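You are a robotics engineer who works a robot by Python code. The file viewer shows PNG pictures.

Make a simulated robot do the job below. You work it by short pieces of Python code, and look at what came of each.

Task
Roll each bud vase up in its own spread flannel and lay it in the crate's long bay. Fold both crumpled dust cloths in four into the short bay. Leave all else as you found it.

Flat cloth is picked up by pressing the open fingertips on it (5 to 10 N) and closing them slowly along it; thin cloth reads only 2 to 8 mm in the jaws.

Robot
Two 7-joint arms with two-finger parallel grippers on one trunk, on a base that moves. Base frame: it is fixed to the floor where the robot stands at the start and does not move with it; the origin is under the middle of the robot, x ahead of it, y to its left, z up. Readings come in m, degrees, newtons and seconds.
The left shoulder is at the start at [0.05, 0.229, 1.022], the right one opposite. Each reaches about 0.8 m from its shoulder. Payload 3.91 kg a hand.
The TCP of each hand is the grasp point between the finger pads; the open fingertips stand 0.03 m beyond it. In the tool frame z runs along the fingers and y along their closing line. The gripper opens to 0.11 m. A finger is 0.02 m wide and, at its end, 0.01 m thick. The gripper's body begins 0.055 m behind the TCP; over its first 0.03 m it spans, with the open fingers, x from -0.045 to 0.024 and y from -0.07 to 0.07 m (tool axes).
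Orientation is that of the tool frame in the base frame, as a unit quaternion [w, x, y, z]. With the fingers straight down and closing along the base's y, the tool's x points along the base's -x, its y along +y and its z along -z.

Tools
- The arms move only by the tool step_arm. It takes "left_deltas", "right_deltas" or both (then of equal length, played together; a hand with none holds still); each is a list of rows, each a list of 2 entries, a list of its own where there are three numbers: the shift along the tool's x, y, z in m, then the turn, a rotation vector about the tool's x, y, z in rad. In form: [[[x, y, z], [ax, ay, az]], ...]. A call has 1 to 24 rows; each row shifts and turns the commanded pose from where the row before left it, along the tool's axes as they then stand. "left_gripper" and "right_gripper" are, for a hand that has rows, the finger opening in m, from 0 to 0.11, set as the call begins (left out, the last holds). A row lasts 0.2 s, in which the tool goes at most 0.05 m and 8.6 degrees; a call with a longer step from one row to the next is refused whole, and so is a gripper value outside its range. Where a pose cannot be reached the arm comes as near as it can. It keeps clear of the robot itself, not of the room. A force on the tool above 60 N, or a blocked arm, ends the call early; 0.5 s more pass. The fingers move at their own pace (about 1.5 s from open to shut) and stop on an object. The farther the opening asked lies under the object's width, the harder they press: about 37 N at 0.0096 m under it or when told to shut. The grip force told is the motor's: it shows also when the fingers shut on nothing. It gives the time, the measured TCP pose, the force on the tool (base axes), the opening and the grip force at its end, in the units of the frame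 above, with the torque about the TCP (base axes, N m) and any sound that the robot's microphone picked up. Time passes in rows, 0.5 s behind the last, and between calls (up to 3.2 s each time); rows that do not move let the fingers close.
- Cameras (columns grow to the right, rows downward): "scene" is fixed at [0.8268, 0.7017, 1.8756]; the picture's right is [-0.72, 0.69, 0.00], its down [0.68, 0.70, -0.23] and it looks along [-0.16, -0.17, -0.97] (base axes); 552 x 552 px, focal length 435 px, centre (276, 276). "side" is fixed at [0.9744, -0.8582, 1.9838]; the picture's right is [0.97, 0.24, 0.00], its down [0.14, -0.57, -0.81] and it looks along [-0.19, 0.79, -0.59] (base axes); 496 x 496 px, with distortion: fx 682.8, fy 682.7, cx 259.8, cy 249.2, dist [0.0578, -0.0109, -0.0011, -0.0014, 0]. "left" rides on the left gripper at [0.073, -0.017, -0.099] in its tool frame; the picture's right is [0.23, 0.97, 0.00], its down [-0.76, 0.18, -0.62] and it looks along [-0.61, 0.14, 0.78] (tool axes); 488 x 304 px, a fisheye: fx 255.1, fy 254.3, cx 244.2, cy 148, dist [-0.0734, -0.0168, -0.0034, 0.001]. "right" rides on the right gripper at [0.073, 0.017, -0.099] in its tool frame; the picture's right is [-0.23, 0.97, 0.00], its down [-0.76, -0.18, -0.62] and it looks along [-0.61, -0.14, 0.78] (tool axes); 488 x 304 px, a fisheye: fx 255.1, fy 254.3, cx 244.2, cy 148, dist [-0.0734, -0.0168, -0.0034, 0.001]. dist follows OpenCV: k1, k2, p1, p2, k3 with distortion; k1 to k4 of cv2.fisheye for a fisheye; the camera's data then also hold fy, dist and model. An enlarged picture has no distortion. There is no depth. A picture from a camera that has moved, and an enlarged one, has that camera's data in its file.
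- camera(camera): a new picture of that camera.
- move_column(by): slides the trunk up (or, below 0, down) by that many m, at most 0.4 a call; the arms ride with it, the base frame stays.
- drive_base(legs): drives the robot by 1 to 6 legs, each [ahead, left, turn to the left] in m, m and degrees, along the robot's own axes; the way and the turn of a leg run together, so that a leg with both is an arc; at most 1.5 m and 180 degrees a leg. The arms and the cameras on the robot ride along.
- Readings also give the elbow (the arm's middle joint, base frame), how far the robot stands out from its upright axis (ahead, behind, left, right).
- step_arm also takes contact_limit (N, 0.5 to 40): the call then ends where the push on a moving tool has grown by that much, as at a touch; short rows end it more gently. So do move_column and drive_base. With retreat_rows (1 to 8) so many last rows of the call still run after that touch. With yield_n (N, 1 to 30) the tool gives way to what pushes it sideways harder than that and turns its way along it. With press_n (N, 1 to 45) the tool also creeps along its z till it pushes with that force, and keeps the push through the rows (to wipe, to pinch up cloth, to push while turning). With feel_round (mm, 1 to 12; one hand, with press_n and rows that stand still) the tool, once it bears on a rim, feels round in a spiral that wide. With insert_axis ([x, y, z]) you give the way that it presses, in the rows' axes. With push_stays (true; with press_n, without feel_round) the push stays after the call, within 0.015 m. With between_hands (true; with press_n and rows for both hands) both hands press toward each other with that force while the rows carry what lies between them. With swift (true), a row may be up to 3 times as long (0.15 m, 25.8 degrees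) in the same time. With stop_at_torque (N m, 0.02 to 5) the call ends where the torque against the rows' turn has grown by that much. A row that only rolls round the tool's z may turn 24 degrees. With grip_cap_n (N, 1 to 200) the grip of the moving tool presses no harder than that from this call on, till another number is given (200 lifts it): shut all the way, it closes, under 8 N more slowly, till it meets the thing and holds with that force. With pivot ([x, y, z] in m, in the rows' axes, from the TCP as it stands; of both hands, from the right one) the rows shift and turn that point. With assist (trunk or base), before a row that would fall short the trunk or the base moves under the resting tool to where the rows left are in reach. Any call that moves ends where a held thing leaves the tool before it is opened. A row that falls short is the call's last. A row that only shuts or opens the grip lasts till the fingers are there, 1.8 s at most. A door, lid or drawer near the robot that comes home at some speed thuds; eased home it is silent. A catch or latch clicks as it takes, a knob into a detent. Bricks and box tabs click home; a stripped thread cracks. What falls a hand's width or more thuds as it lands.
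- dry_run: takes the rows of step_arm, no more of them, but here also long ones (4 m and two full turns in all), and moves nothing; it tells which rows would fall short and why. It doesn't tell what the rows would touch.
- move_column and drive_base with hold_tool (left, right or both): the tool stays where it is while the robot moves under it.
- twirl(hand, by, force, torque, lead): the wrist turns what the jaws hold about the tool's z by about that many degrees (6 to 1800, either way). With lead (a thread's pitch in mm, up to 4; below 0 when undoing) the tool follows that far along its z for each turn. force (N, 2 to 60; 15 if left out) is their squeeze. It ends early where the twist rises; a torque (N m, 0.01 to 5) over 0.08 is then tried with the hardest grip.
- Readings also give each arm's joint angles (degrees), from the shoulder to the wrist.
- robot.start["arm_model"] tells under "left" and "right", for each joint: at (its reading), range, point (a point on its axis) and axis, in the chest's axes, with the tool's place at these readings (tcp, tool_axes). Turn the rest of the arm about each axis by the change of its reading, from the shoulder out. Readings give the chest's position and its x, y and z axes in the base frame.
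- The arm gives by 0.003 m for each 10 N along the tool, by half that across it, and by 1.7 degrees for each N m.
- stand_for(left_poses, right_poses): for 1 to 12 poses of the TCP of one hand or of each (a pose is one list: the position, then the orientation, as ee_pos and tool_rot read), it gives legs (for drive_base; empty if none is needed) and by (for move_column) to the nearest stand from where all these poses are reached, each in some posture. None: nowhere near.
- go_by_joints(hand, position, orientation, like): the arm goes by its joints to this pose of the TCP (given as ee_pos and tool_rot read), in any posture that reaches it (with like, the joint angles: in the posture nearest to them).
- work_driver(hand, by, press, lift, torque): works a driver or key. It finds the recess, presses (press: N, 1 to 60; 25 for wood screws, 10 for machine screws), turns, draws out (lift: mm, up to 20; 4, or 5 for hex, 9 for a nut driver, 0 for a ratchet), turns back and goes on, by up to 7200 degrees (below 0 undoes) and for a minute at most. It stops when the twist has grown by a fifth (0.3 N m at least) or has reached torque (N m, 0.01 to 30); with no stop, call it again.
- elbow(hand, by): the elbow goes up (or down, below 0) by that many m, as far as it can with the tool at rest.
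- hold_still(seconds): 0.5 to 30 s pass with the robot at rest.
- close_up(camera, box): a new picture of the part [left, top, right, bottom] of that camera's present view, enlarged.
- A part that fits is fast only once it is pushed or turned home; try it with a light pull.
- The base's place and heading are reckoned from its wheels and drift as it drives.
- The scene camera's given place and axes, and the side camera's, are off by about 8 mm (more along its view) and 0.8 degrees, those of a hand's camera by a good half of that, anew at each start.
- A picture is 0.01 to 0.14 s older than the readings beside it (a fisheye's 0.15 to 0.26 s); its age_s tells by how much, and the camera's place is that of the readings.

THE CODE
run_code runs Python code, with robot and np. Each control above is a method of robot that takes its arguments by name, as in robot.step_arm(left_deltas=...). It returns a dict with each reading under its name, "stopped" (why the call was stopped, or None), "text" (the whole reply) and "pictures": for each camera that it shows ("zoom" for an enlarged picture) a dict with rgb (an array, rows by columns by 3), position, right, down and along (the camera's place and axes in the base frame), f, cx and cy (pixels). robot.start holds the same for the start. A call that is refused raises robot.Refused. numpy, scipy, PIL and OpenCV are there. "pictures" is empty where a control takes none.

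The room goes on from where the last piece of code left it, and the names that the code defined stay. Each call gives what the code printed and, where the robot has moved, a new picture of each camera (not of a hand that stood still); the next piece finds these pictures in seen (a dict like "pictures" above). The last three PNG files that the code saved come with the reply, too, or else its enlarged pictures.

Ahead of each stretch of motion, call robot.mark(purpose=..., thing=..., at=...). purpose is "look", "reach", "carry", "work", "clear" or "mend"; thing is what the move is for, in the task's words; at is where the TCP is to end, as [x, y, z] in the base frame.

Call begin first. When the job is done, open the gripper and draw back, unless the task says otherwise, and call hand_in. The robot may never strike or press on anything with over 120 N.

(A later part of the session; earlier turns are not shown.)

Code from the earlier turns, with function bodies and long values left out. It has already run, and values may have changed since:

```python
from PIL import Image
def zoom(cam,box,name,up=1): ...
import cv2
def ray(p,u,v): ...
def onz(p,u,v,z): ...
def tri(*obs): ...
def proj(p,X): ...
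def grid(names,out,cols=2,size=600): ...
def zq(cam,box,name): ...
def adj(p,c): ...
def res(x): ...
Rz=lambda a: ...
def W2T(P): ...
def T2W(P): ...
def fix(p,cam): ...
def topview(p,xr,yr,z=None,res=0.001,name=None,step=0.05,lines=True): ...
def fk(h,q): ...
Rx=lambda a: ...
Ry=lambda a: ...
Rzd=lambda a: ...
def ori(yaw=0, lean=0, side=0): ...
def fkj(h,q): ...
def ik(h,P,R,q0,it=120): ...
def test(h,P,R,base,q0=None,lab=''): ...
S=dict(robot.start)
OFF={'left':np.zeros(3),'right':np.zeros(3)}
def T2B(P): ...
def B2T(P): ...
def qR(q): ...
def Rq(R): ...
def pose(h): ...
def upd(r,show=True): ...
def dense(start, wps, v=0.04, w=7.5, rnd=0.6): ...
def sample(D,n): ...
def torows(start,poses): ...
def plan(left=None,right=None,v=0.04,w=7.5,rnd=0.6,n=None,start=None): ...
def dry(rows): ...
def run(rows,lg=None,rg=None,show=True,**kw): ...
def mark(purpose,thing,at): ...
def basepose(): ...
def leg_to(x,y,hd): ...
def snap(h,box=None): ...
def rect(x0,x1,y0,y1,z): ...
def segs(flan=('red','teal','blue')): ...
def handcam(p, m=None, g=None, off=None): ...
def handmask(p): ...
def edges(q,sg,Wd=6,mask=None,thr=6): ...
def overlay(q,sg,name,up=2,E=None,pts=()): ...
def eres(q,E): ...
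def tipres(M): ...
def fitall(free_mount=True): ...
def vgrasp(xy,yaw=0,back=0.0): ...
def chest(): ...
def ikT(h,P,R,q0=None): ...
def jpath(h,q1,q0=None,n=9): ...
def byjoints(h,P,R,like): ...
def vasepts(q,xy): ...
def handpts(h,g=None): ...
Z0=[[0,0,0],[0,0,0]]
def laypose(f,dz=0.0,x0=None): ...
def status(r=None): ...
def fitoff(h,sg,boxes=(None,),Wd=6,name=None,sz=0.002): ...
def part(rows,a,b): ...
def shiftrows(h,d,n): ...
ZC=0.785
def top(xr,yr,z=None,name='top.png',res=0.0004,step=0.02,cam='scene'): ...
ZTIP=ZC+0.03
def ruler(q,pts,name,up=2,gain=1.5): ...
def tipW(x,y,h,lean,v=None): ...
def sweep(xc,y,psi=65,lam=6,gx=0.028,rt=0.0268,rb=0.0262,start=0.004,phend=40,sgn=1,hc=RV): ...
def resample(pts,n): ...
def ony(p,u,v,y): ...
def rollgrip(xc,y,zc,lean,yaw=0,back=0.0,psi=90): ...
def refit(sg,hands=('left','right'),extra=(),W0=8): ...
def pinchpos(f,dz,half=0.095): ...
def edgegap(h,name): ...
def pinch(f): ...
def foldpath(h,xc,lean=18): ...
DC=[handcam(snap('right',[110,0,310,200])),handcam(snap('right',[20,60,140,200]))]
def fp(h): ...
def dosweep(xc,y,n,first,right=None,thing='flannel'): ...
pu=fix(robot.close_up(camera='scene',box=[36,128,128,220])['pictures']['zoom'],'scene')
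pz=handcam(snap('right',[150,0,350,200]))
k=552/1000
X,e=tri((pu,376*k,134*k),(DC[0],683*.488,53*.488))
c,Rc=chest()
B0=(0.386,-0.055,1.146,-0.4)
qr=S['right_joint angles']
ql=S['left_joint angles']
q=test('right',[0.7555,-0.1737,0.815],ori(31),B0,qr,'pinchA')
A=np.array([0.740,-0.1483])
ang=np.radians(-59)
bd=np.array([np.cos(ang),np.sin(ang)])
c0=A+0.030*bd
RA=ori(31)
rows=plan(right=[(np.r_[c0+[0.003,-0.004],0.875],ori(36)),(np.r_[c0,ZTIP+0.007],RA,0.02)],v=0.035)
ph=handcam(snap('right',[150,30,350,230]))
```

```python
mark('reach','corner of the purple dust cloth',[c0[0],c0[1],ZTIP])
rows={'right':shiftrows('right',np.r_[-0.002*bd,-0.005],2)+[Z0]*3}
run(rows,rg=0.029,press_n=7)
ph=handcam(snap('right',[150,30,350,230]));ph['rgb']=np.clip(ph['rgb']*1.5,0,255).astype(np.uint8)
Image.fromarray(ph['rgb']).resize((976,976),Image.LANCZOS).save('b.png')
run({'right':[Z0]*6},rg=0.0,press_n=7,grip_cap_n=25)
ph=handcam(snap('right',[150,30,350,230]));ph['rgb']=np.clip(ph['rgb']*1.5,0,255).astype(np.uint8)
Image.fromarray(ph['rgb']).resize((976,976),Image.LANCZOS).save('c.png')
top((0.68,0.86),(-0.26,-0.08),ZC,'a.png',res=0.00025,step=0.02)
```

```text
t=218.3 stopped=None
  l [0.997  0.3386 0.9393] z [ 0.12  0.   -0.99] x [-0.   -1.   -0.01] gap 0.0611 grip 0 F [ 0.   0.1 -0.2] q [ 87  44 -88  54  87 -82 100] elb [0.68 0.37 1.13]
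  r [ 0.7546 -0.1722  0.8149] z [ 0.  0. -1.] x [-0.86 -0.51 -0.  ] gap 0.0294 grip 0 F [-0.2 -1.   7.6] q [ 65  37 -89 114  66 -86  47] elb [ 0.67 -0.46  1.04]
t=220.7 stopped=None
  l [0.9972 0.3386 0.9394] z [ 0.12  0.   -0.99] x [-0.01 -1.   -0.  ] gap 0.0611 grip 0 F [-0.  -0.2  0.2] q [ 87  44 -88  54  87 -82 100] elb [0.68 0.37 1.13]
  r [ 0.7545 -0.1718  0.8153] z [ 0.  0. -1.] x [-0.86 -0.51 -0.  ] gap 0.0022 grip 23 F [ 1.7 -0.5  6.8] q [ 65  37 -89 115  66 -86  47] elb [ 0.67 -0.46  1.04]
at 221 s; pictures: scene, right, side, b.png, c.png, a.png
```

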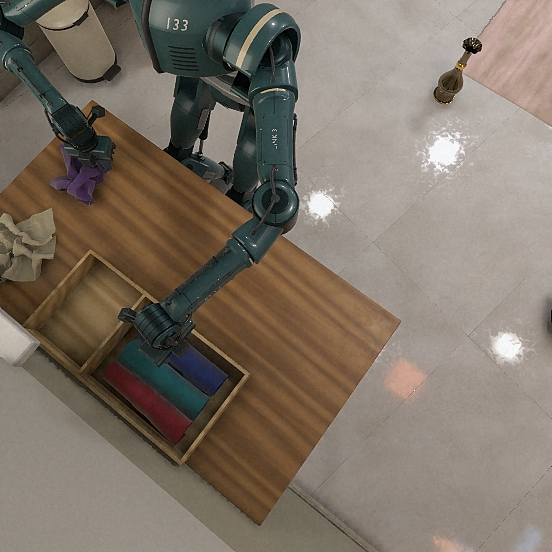

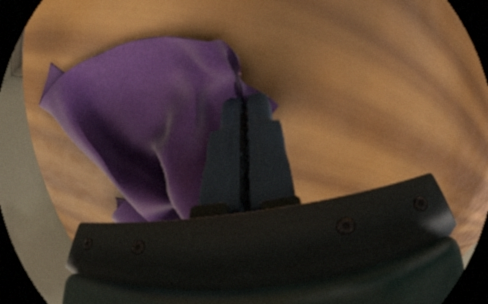

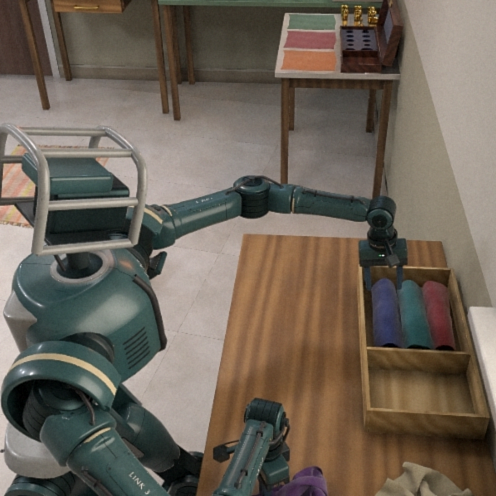

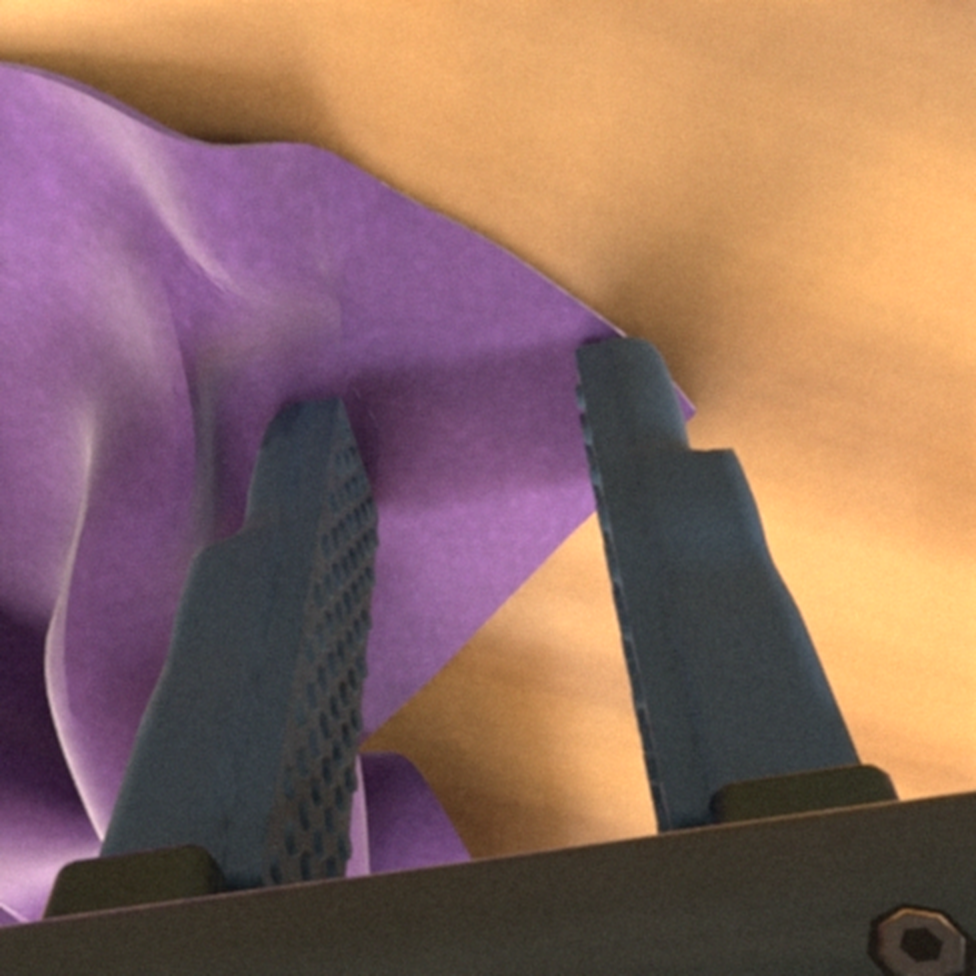

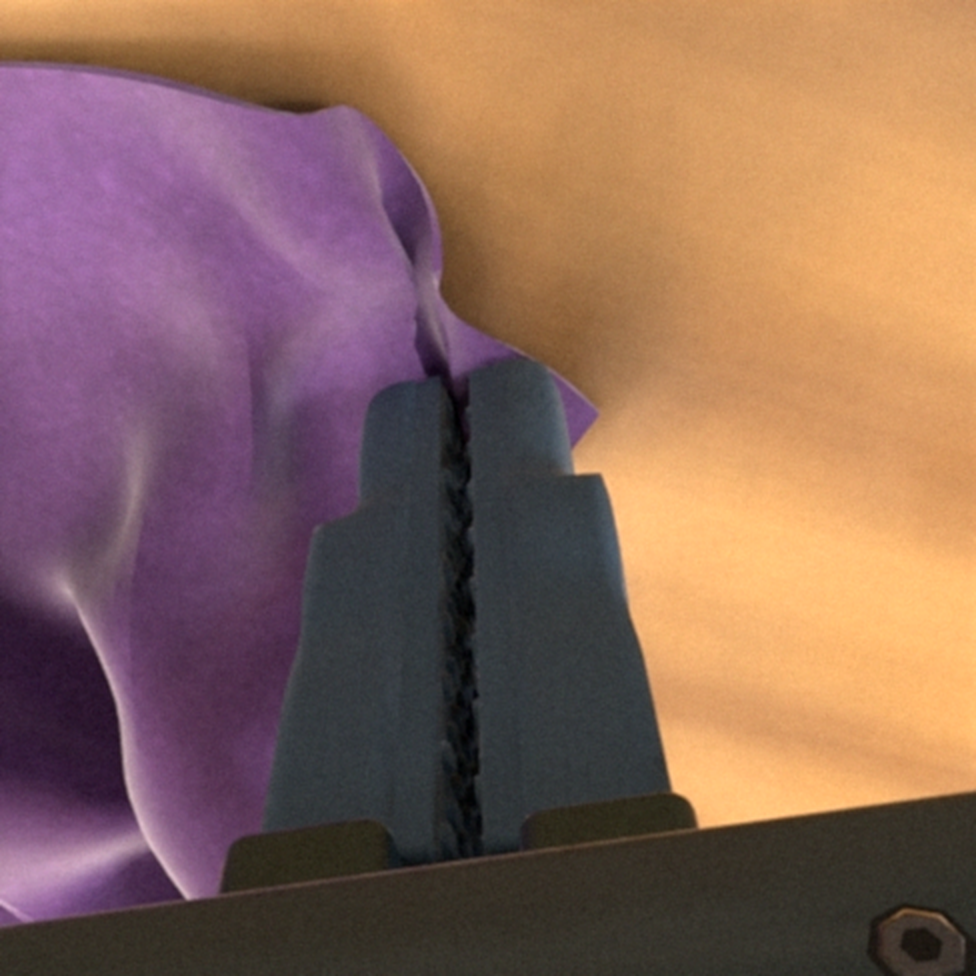

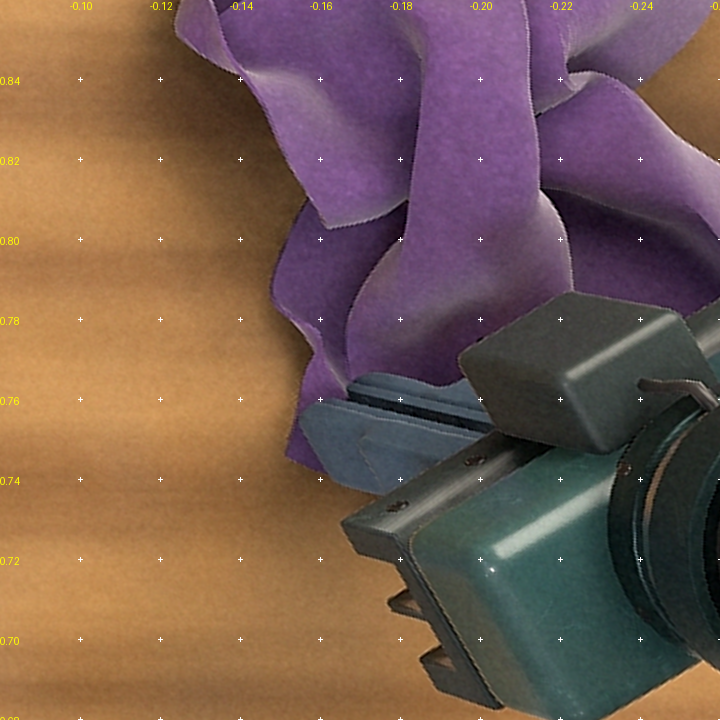

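```python
PH=np.array([0.80,-0.10,1.165])
mark('carry','purple dust cloth',PH)
rows=plan(right=[(np.array([0.757,-0.173,0.85]),ori(31),0.02),(np.array([0.785,-0.17,0.98]),ori(50)),(PH,ori(90))],
          left=[(np.array([0.90,0.27,0.96]),ori(90,3,35)),(np.array([0.81,0.14,0.95]),ori(90,0,80))],v=0.028)
dry(rows)
```

```text
rows 16
every row is in reach
at 221 s; pictures: scene, side
```

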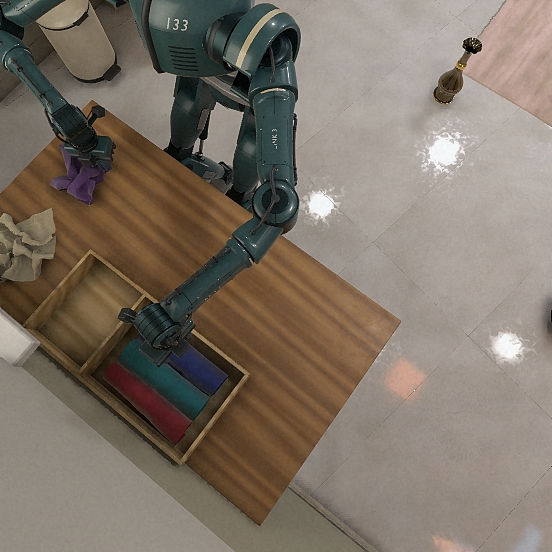

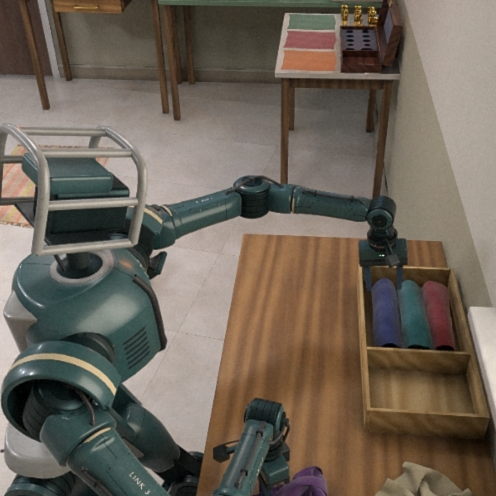

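```python
run(rows,lg=0.04)
def boxof(cam,P,rad):
    p0=fix(robot.start['pictures'][cam],cam);n=p0['rgb'].shape[0]
    uv=proj(p0,T2W([P]))[0];d=np.linalg.norm(T2W([P])[0]-p0['position']);s=min(n,max(2*rad/d*p0['f'],n/6))
    l=np.clip(uv-s/2,0,n-s);return [int(l[0]),int(l[1]),int(l[0]+s),int(l[1]+s)]
V={}
def view(cam,P,rad,name,gain=1.5,size=1000):
    p=fix(robot.close_up(camera=cam,box=boxof(cam,P,rad))['pictures']['zoom'],cam)
    p['rgb']=np.clip(p['rgb'].astype(float)*gain,0,255).astype(np.uint8);p['k']=p['rgb'].shape[1]/size
    Image.fromarray(p['rgb']).resize((size,size),Image.LANCZOS).save(name+'.png');V[name]=p;return p
def hview(h,box,name,gain=1.5,size=1000):
    p=handcam(snap(h,box));p['rgb']=np.clip(p['rgb'].astype(float)*gain,0,255).astype(np.uint8);p['k']=p['rgb'].shape[1]/size
    Image.fromarray(p['rgb']).resize((size,int(size*p['rgb'].shape[0]/p['rgb'].shape[1])),Image.LANCZOS).save(name+'.png');V[name]=p;return p
def T3(*obs):
    X,e=tri(*[(V[n],u*V[n]['k'],v*V[n]['k']) for n,u,v in obs]);X=W2T(X);print(np.round(X,4),e);return X
def OZ(n,u,v,z):
    return W2T(onz(V[n],u*V[n]['k'],v*V[n]['k'],z))
view('scene',[0.80,-0.10,0.95],0.17,'sc');view('side',[0.80,-0.10,0.97],0.2,'sd');hview('right',[92,0,396,304],'rh')
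```

```text
t=224.3 stopped=None
  l [0.8099 0.1397 0.9498] z [ 0.   -0.99 -0.17] x [ 0.   -0.17  0.99] gap 0.0400 grip 0 F [-0.9  1.1 -0.3] q [ 43  67 -61  97 157 -61  81] elb [0.54 0.45 1.05]
  r [ 0.8006 -0.0991  1.1622] z [-0.  0. -1.] x [ 0. -1. -0.] gap 0.0022 grip 23 F [ 1.6  0.8 -0.5] q [ 116   19  -85   90  116 -103  -16] elb [ 0.7  -0.37  1.28]
at 227 s; pictures: scene, right, left, side, sc.png, sd.png, rh.png
```

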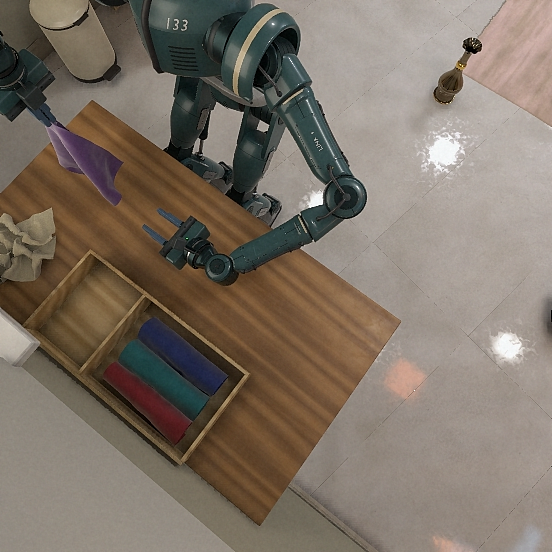

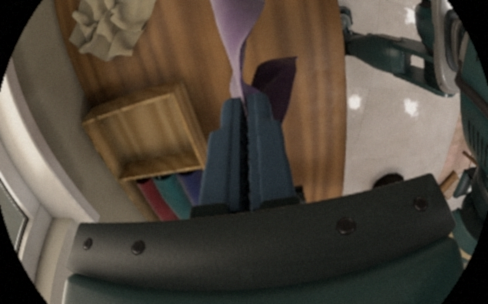

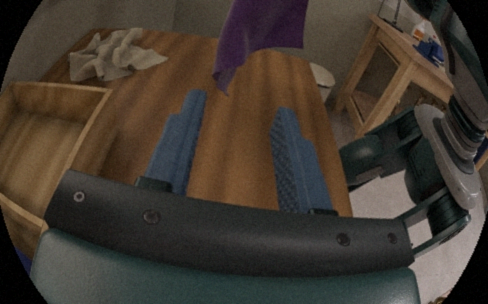

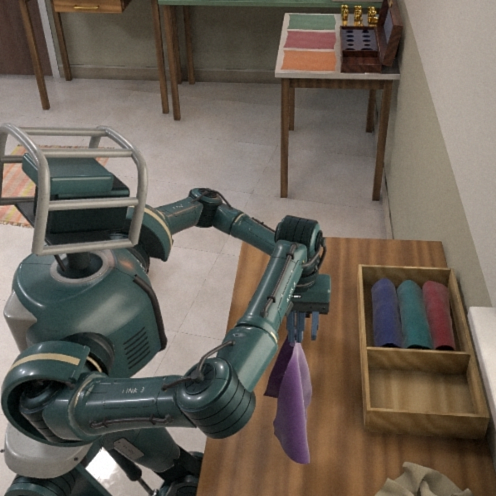

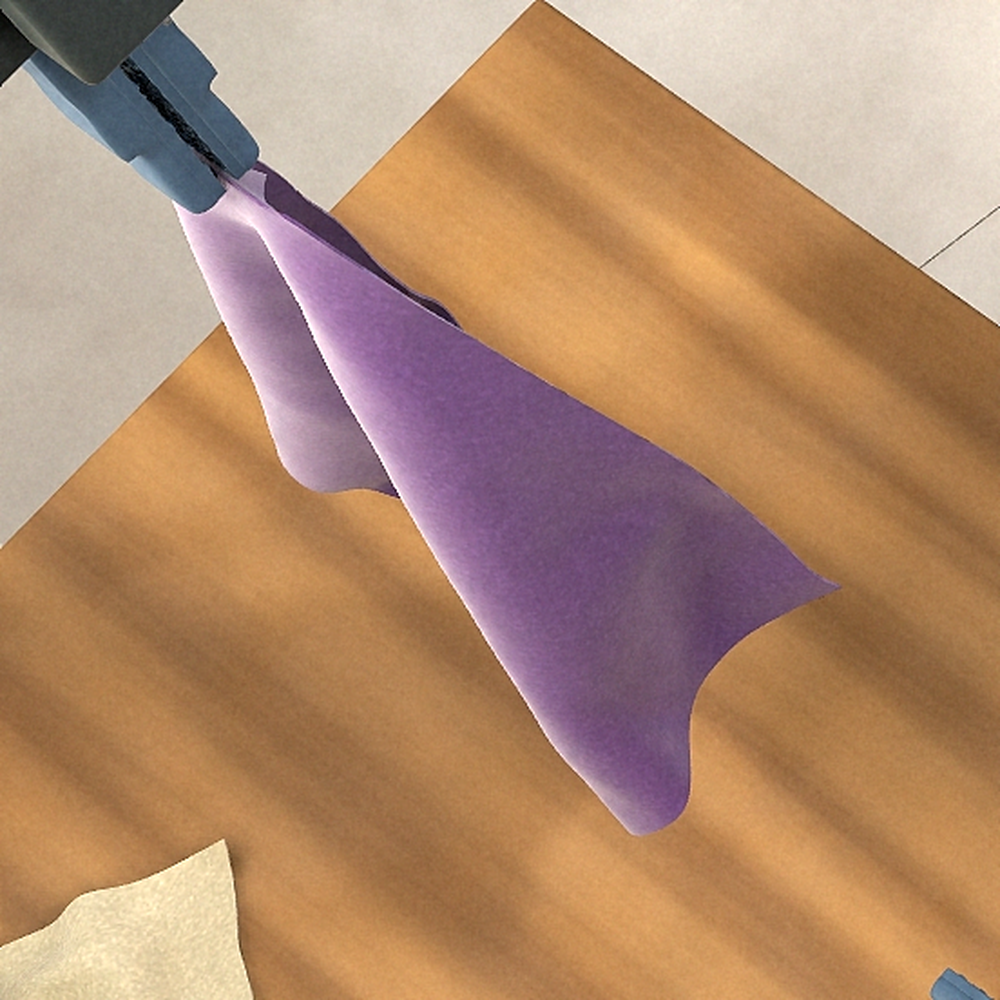

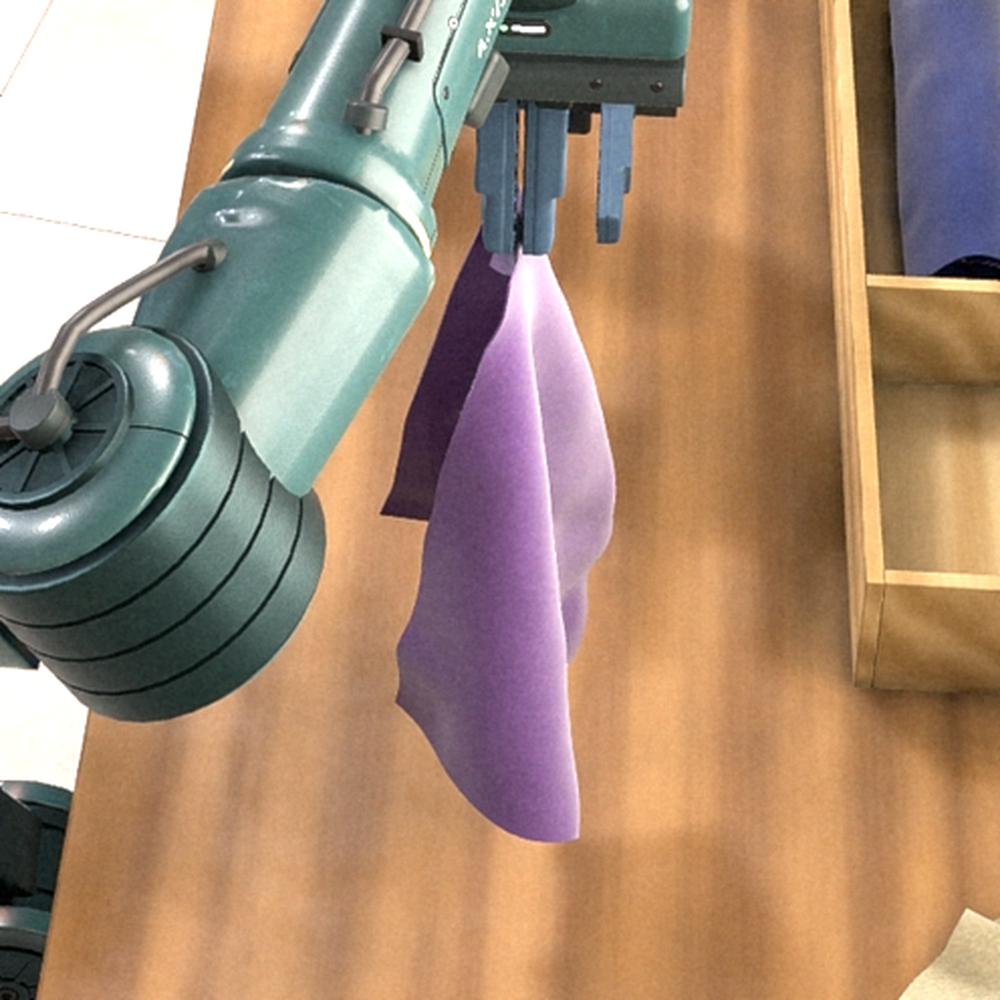

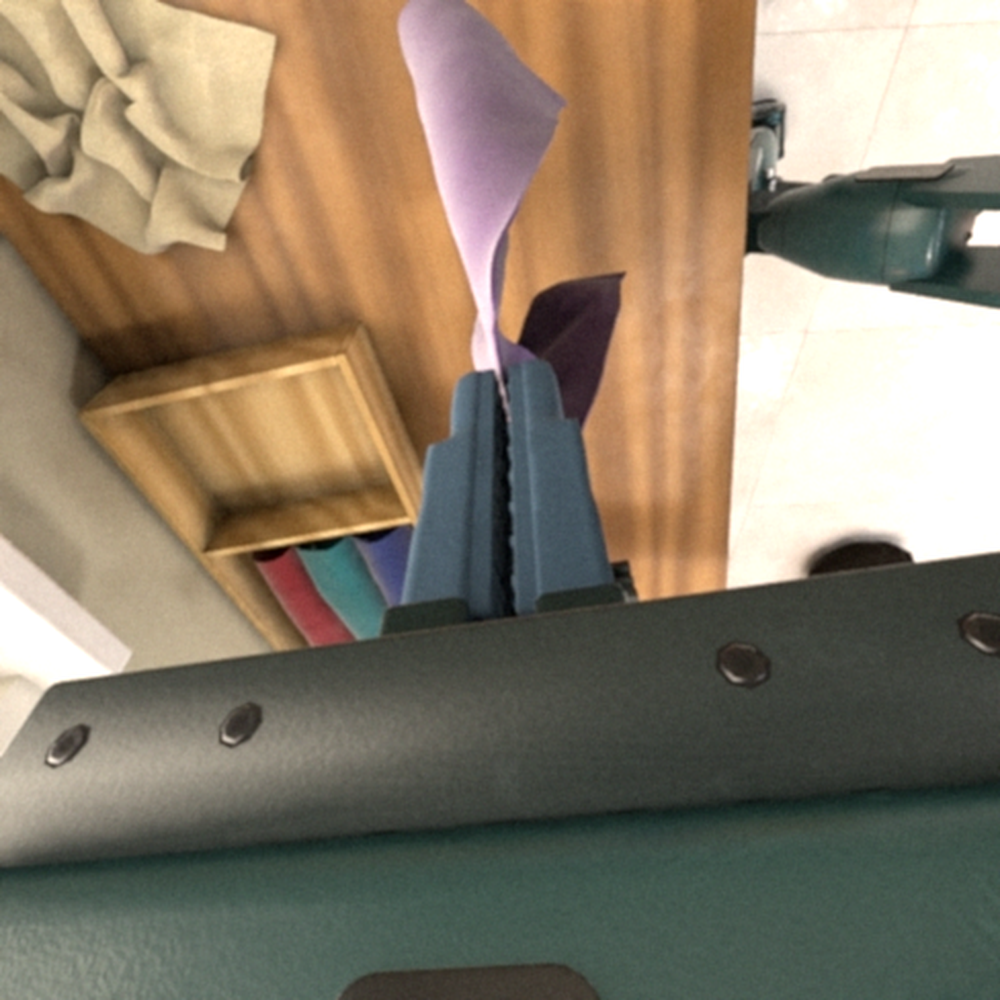

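```python
D=T3(('sc',841,586),('sd',381,514),('rh',626,272))
Bc=T3(('sd',397,703),('rh',565,103))
hview('left',[180,0,340,160],'lh',gain=2.0)
view('scene',D,0.07,'sc2');view('side',D,0.08,'sd2')
```

```text
[ 0.7432 -0.0318  0.9012] [0.0075, 0.0061, 0.0117]
[ 0.7602 -0.137   0.9185] [0.0009, 0.0009]
at 230 s; pictures: lh.png, sc2.png, sd2.png
```

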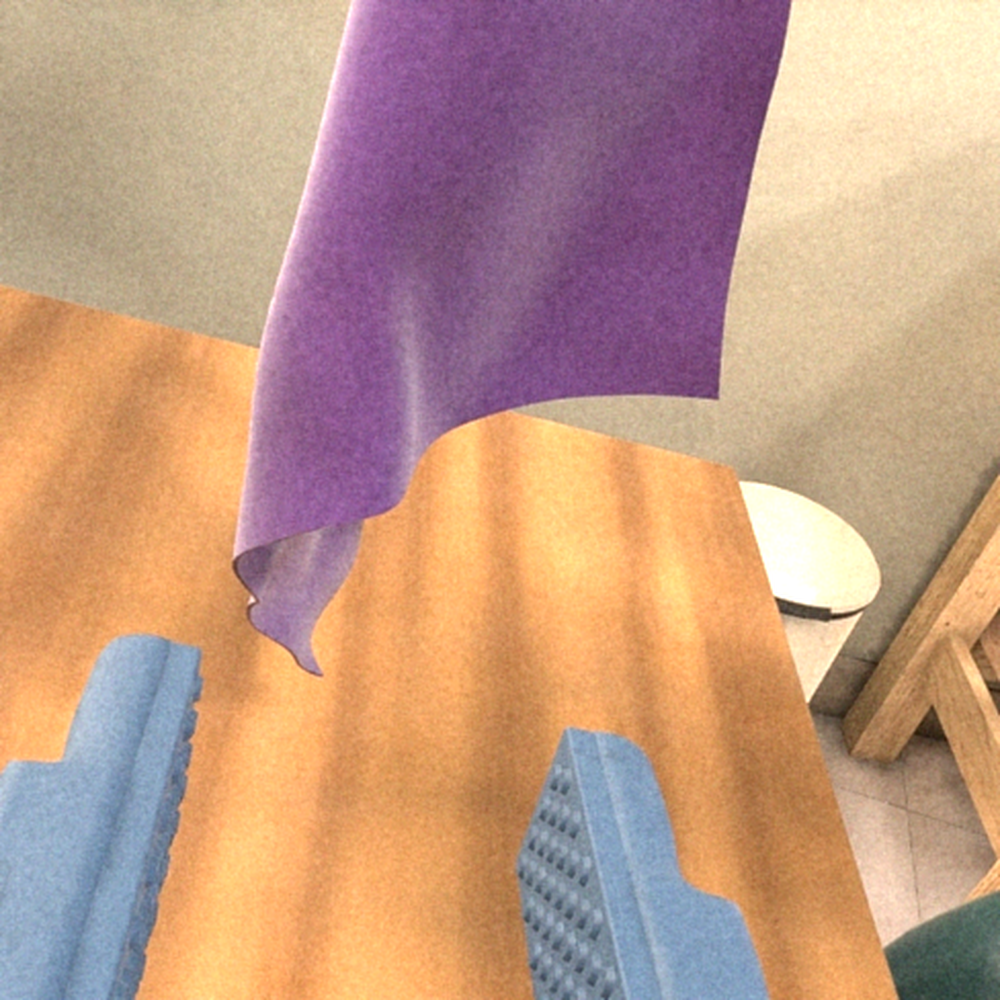

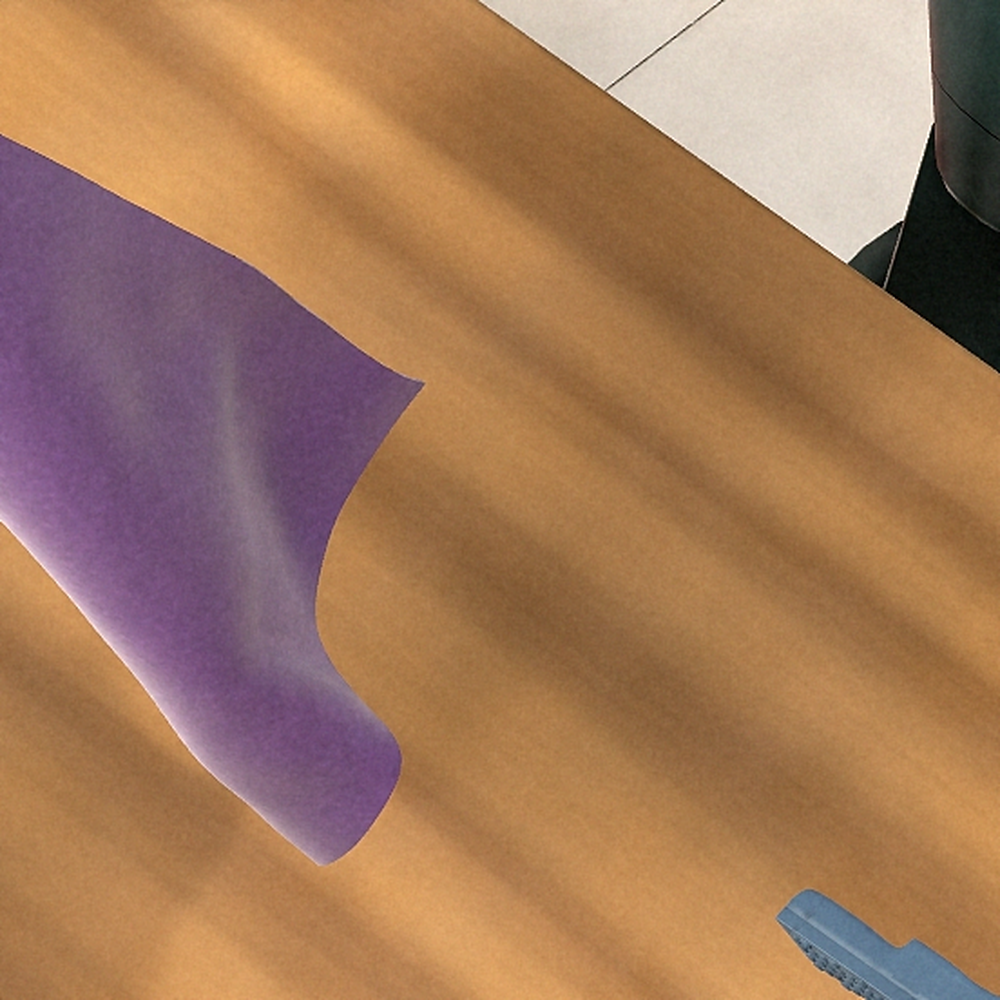

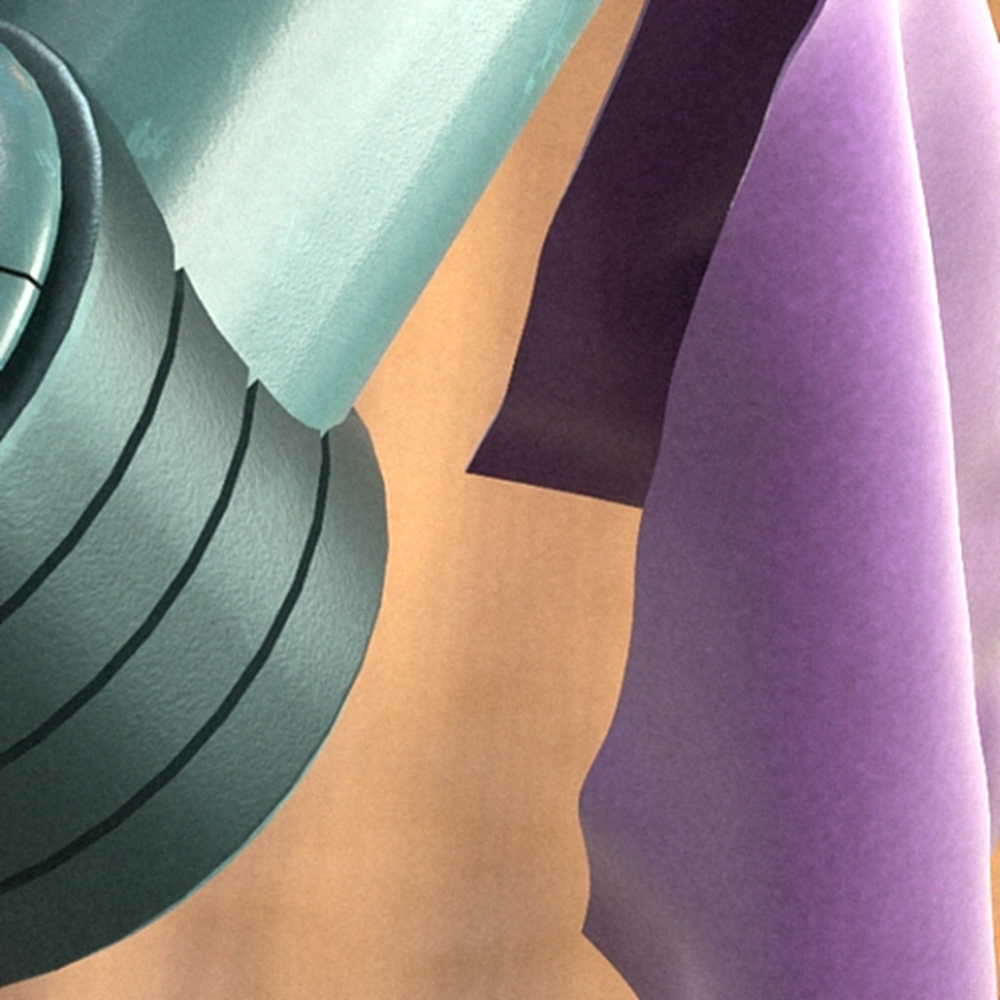

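```python
D=T3(('sc2',424,382),('sd2',466,472));D=T3(('sc2',424,382),('lh',719,398));D=T3(('sc2',424,382),('sd2',466,472),('lh',719,398))
old={k:V[k] for k in('sc2','sd2','lh')}
def diffim(a,b): return float(np.abs(cv2.GaussianBlur(a['rgb'].astype(float),(0,0),2)-cv2.GaussianBlur(b['rgb'].astype(float),(0,0),2)).max())
hview('left',[180,0,340,160],'lh',gain=2.0)
view('scene',[0.7432,-0.0318,0.9012],0.07,'sc2');view('side',[0.7432,-0.0318,0.9012],0.08,'sd2')
for k in old: print(k,diffim(old[k],V[k]))
```

```text
[ 0.7379 -0.0492  0.9287] [0.0007, 0.0007]
[ 0.7406 -0.0463  0.9345] [0.0024, 0.0024]
[ 0.7392 -0.0503  0.9311] [0.0028, 0.0011, 0.003]
sc2 5.094067258414711
sd2 4.8931302385001345
lh 11.791590159611928
at 230 s; pictures: lh.png, sc2.png, sd2.png
```

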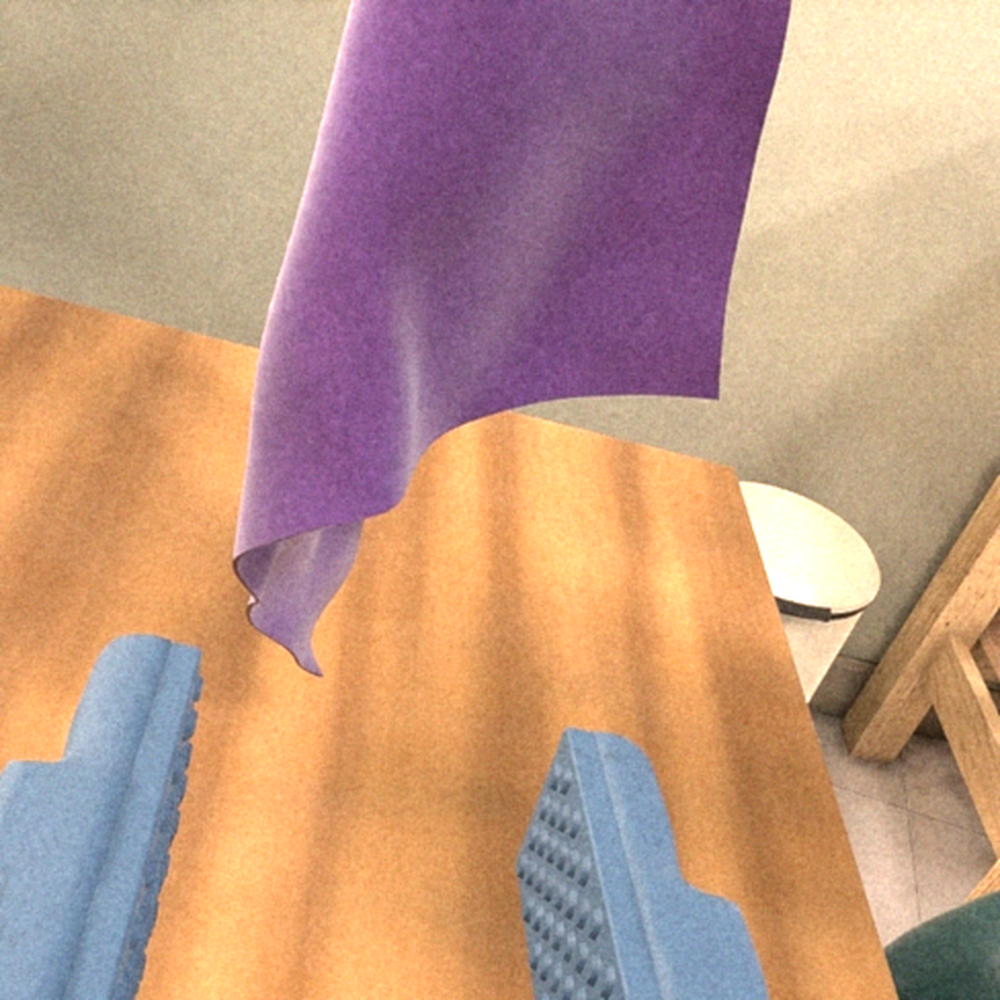

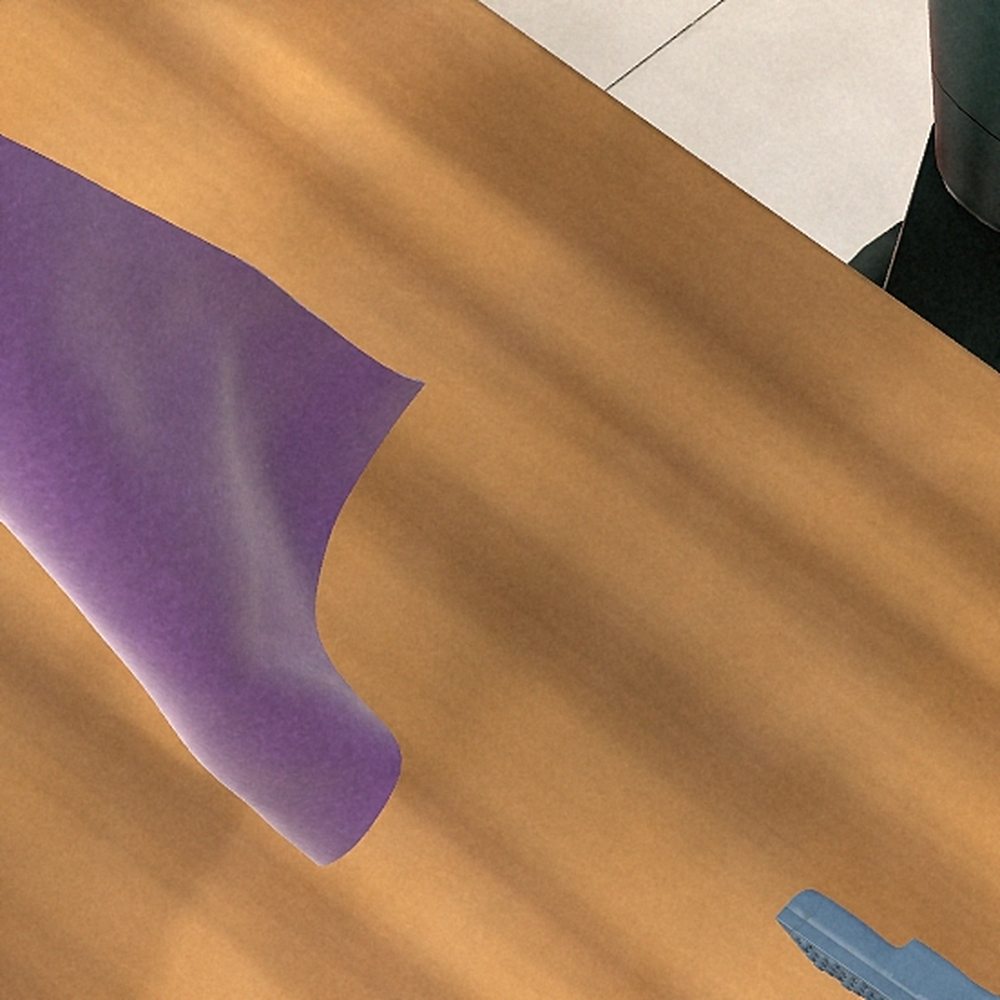

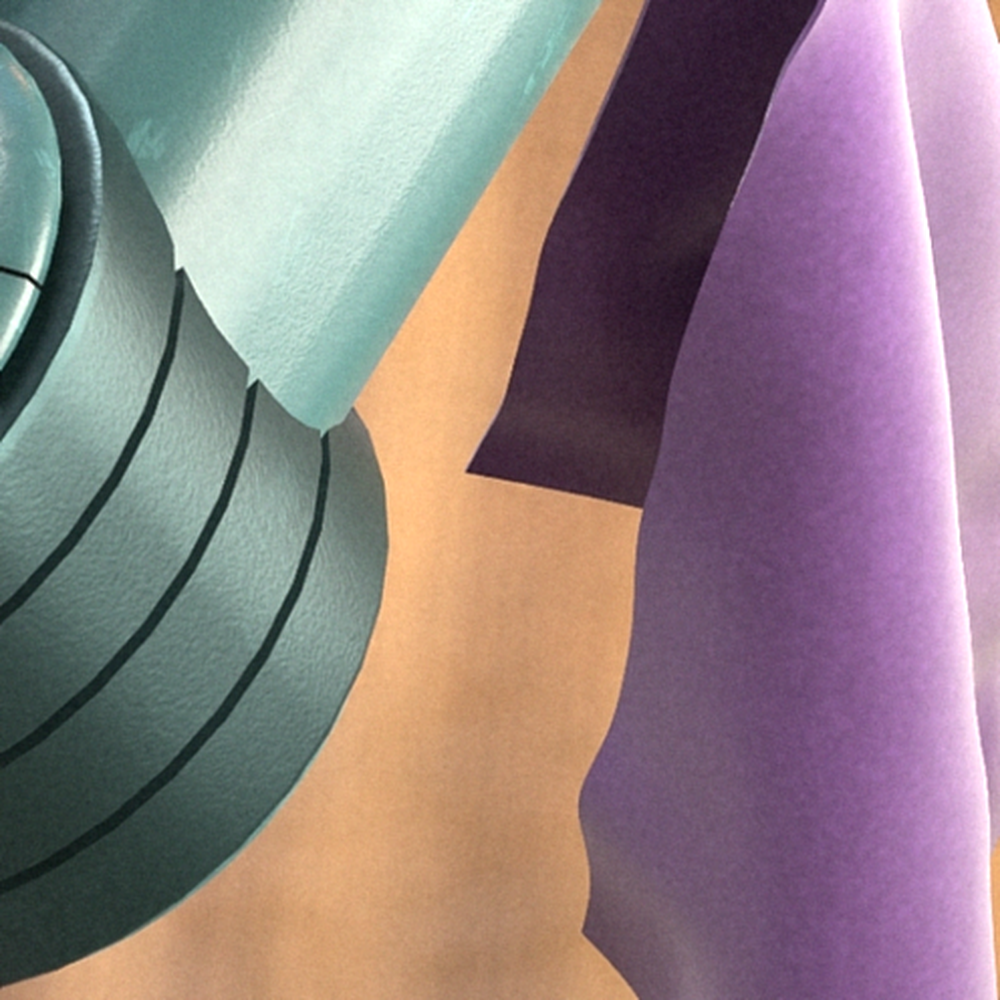

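```python
def curve3(n1,p1,n2,p2):
    p2=np.array(p2,float);t=np.linspace(0,len(p2)-1,40*len(p2));q=np.stack([np.interp(t,np.arange(len(p2)),p2[:,i]) for i in(0,1)],1)
    out=[]
    for u,v in p1:
        best=min(((tri((V[n1],u*V[n1]['k'],v*V[n1]['k']),(V[n2],a*V[n2]['k'],b*V[n2]['k']))) for a,b in q[::2]),key=lambda r:sum(r[1]))
        out.append(W2T(best[0]));print(np.round(out[-1],3),best[1])
    return np.array(out)
e1=curve3('sc2',[(424,382),(385,432),(350,490),(327,545),(316,610),(325,660),(360,705),(395,740),(400,780),(370,828),(325,865)],'lh',[(719,398),(650,394),(580,396),(515,410),(460,425),(425,460),(410,490),(390,513),(340,522),(290,535),(235,560)])
print()
e2=curve3('sc2',[(424,382),(390,370),(340,335),(250,265),(120,195),(0,135)],'sd2',[(466,472),(500,410),(520,340),(545,240),(590,130),(645,0)])
print()
e3=curve3('sc2',[(424,382),(385,432),(350,490),(327,545)],'sd2',[(466,472),(550,488),(641,508)])
```

```text
[ 0.741 -0.046  0.934] [0.0024, 0.0024]
[ 0.753 -0.045  0.933] [0.0001, 0.0001]
[ 0.767 -0.044  0.93 ] [0.0, 0.0]
[ 0.78  -0.041  0.927] [0.0001, 0.0001]
[ 0.792 -0.035  0.923] [0.0001, 0.0001]
[ 0.8   -0.027  0.919] [0.0, 0.0]
[ 0.804 -0.012  0.923] [0.0, 0.0]
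[0.806 0.003 0.927] [0.0, 0.0]
[0.811 0.005 0.919] [0.0, 0.0]
[0.823 0.003 0.911] [0.0, 0.0]
[ 0.834 -0.008  0.896] [0.0001, 0.0001]

[ 0.738 -0.049  0.929] [0.0007, 0.0007]
[ 0.741 -0.051  0.938] [0.0, 0.0]
[ 0.744 -0.058  0.951] [0.0, 0.0]
[ 0.748 -0.069  0.974] [0.0, 0.0]
[ 0.763 -0.061  1.031] [0.0, 0.0]
[ 0.771 -0.07   1.059] [0.0017, 0.0017]

[ 0.738 -0.049  0.929] [0.0007, 0.0007]
[ 0.751 -0.05   0.926] [0.0001, 0.0001]
[ 0.766 -0.049  0.922] [0.0001, 0.0001]
[ 0.773 -0.047  0.918] [0.0058, 0.0058]
at 230 s; pictures: none, as the robot has not moved
```

```python
Pr,Rr=pose('right')
D=np.array([0.738,-0.049,0.929])
PH2=np.array([0.77,-0.09,Pr[2]])
Dp=PH2+Rzd(-80)@(D-Pr);RL=Rzd(10)@ori(90,0,76)
PL=Dp+0.012*RL[:,0]-0.07*RL[:,2]
print(Dp,PL)
mark('reach','second corner of the purple dust cloth',Dp+0.012*RL[:,0]-0.008*RL[:,2])
rows=plan(right=[(PH2,ori(10))],left=[(PL,RL)],w=5.5)
dry(rows)
run(rows,lg=0.04)
```

```text
[ 0.8085 -0.0196  0.929 ] [0.7972 0.0444 0.9576]
rows 17
every row is in reach
t=233.3 stopped=None
  l [0.7971 0.0442 0.9579] z [ 0.17 -0.96 -0.24] x [ 0.04 -0.24  0.97] gap 0.0400 grip 0 F [-0.8  1.4 -0.4] q [ 43  63 -62 115 137 -32 103] elb [0.55 0.44 1.04]
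  r [ 0.7696 -0.0902  1.1617] z [-0. -0. -1.] x [-0.98 -0.17  0.  ] gap 0.0022 grip 23 F [ 0.6 -0.5  0.1] q [127  19 -95  96 125 -94  66] elb [ 0.68 -0.37  1.32]
at 233 s; pictures: scene, right, left, side
```

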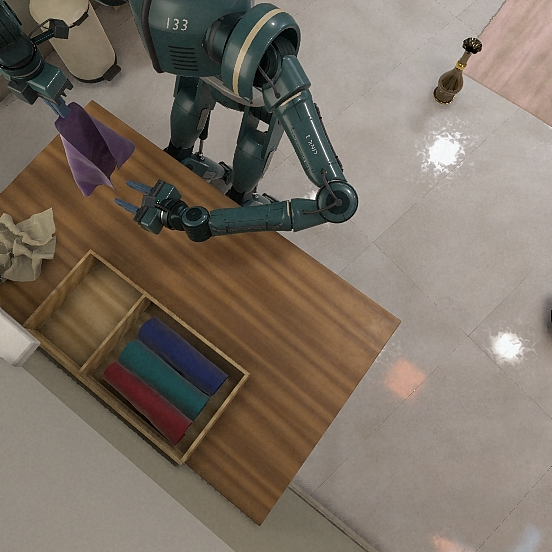

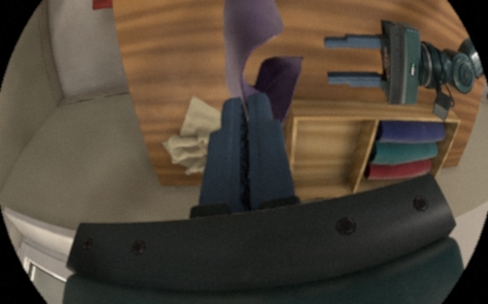

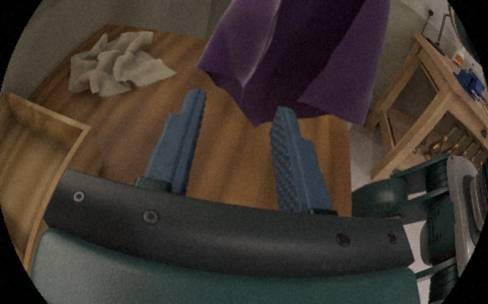

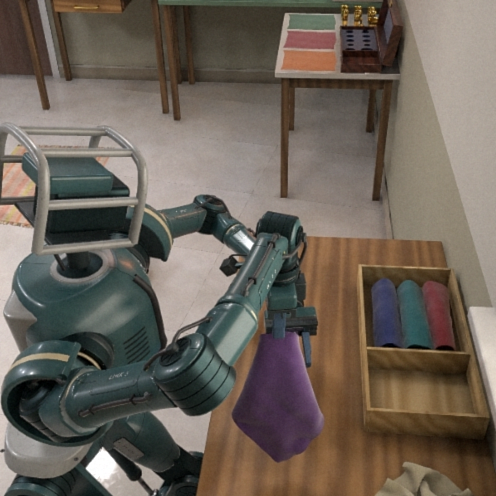

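```python
hview('left',[160,0,340,180],'lh',gain=2.0)
view('scene',Dp,0.08,'sc2');view('side',Dp,0.09,'sd2')
```

```text
at 238 s; pictures: lh.png, sc2.png, sd2.png
```

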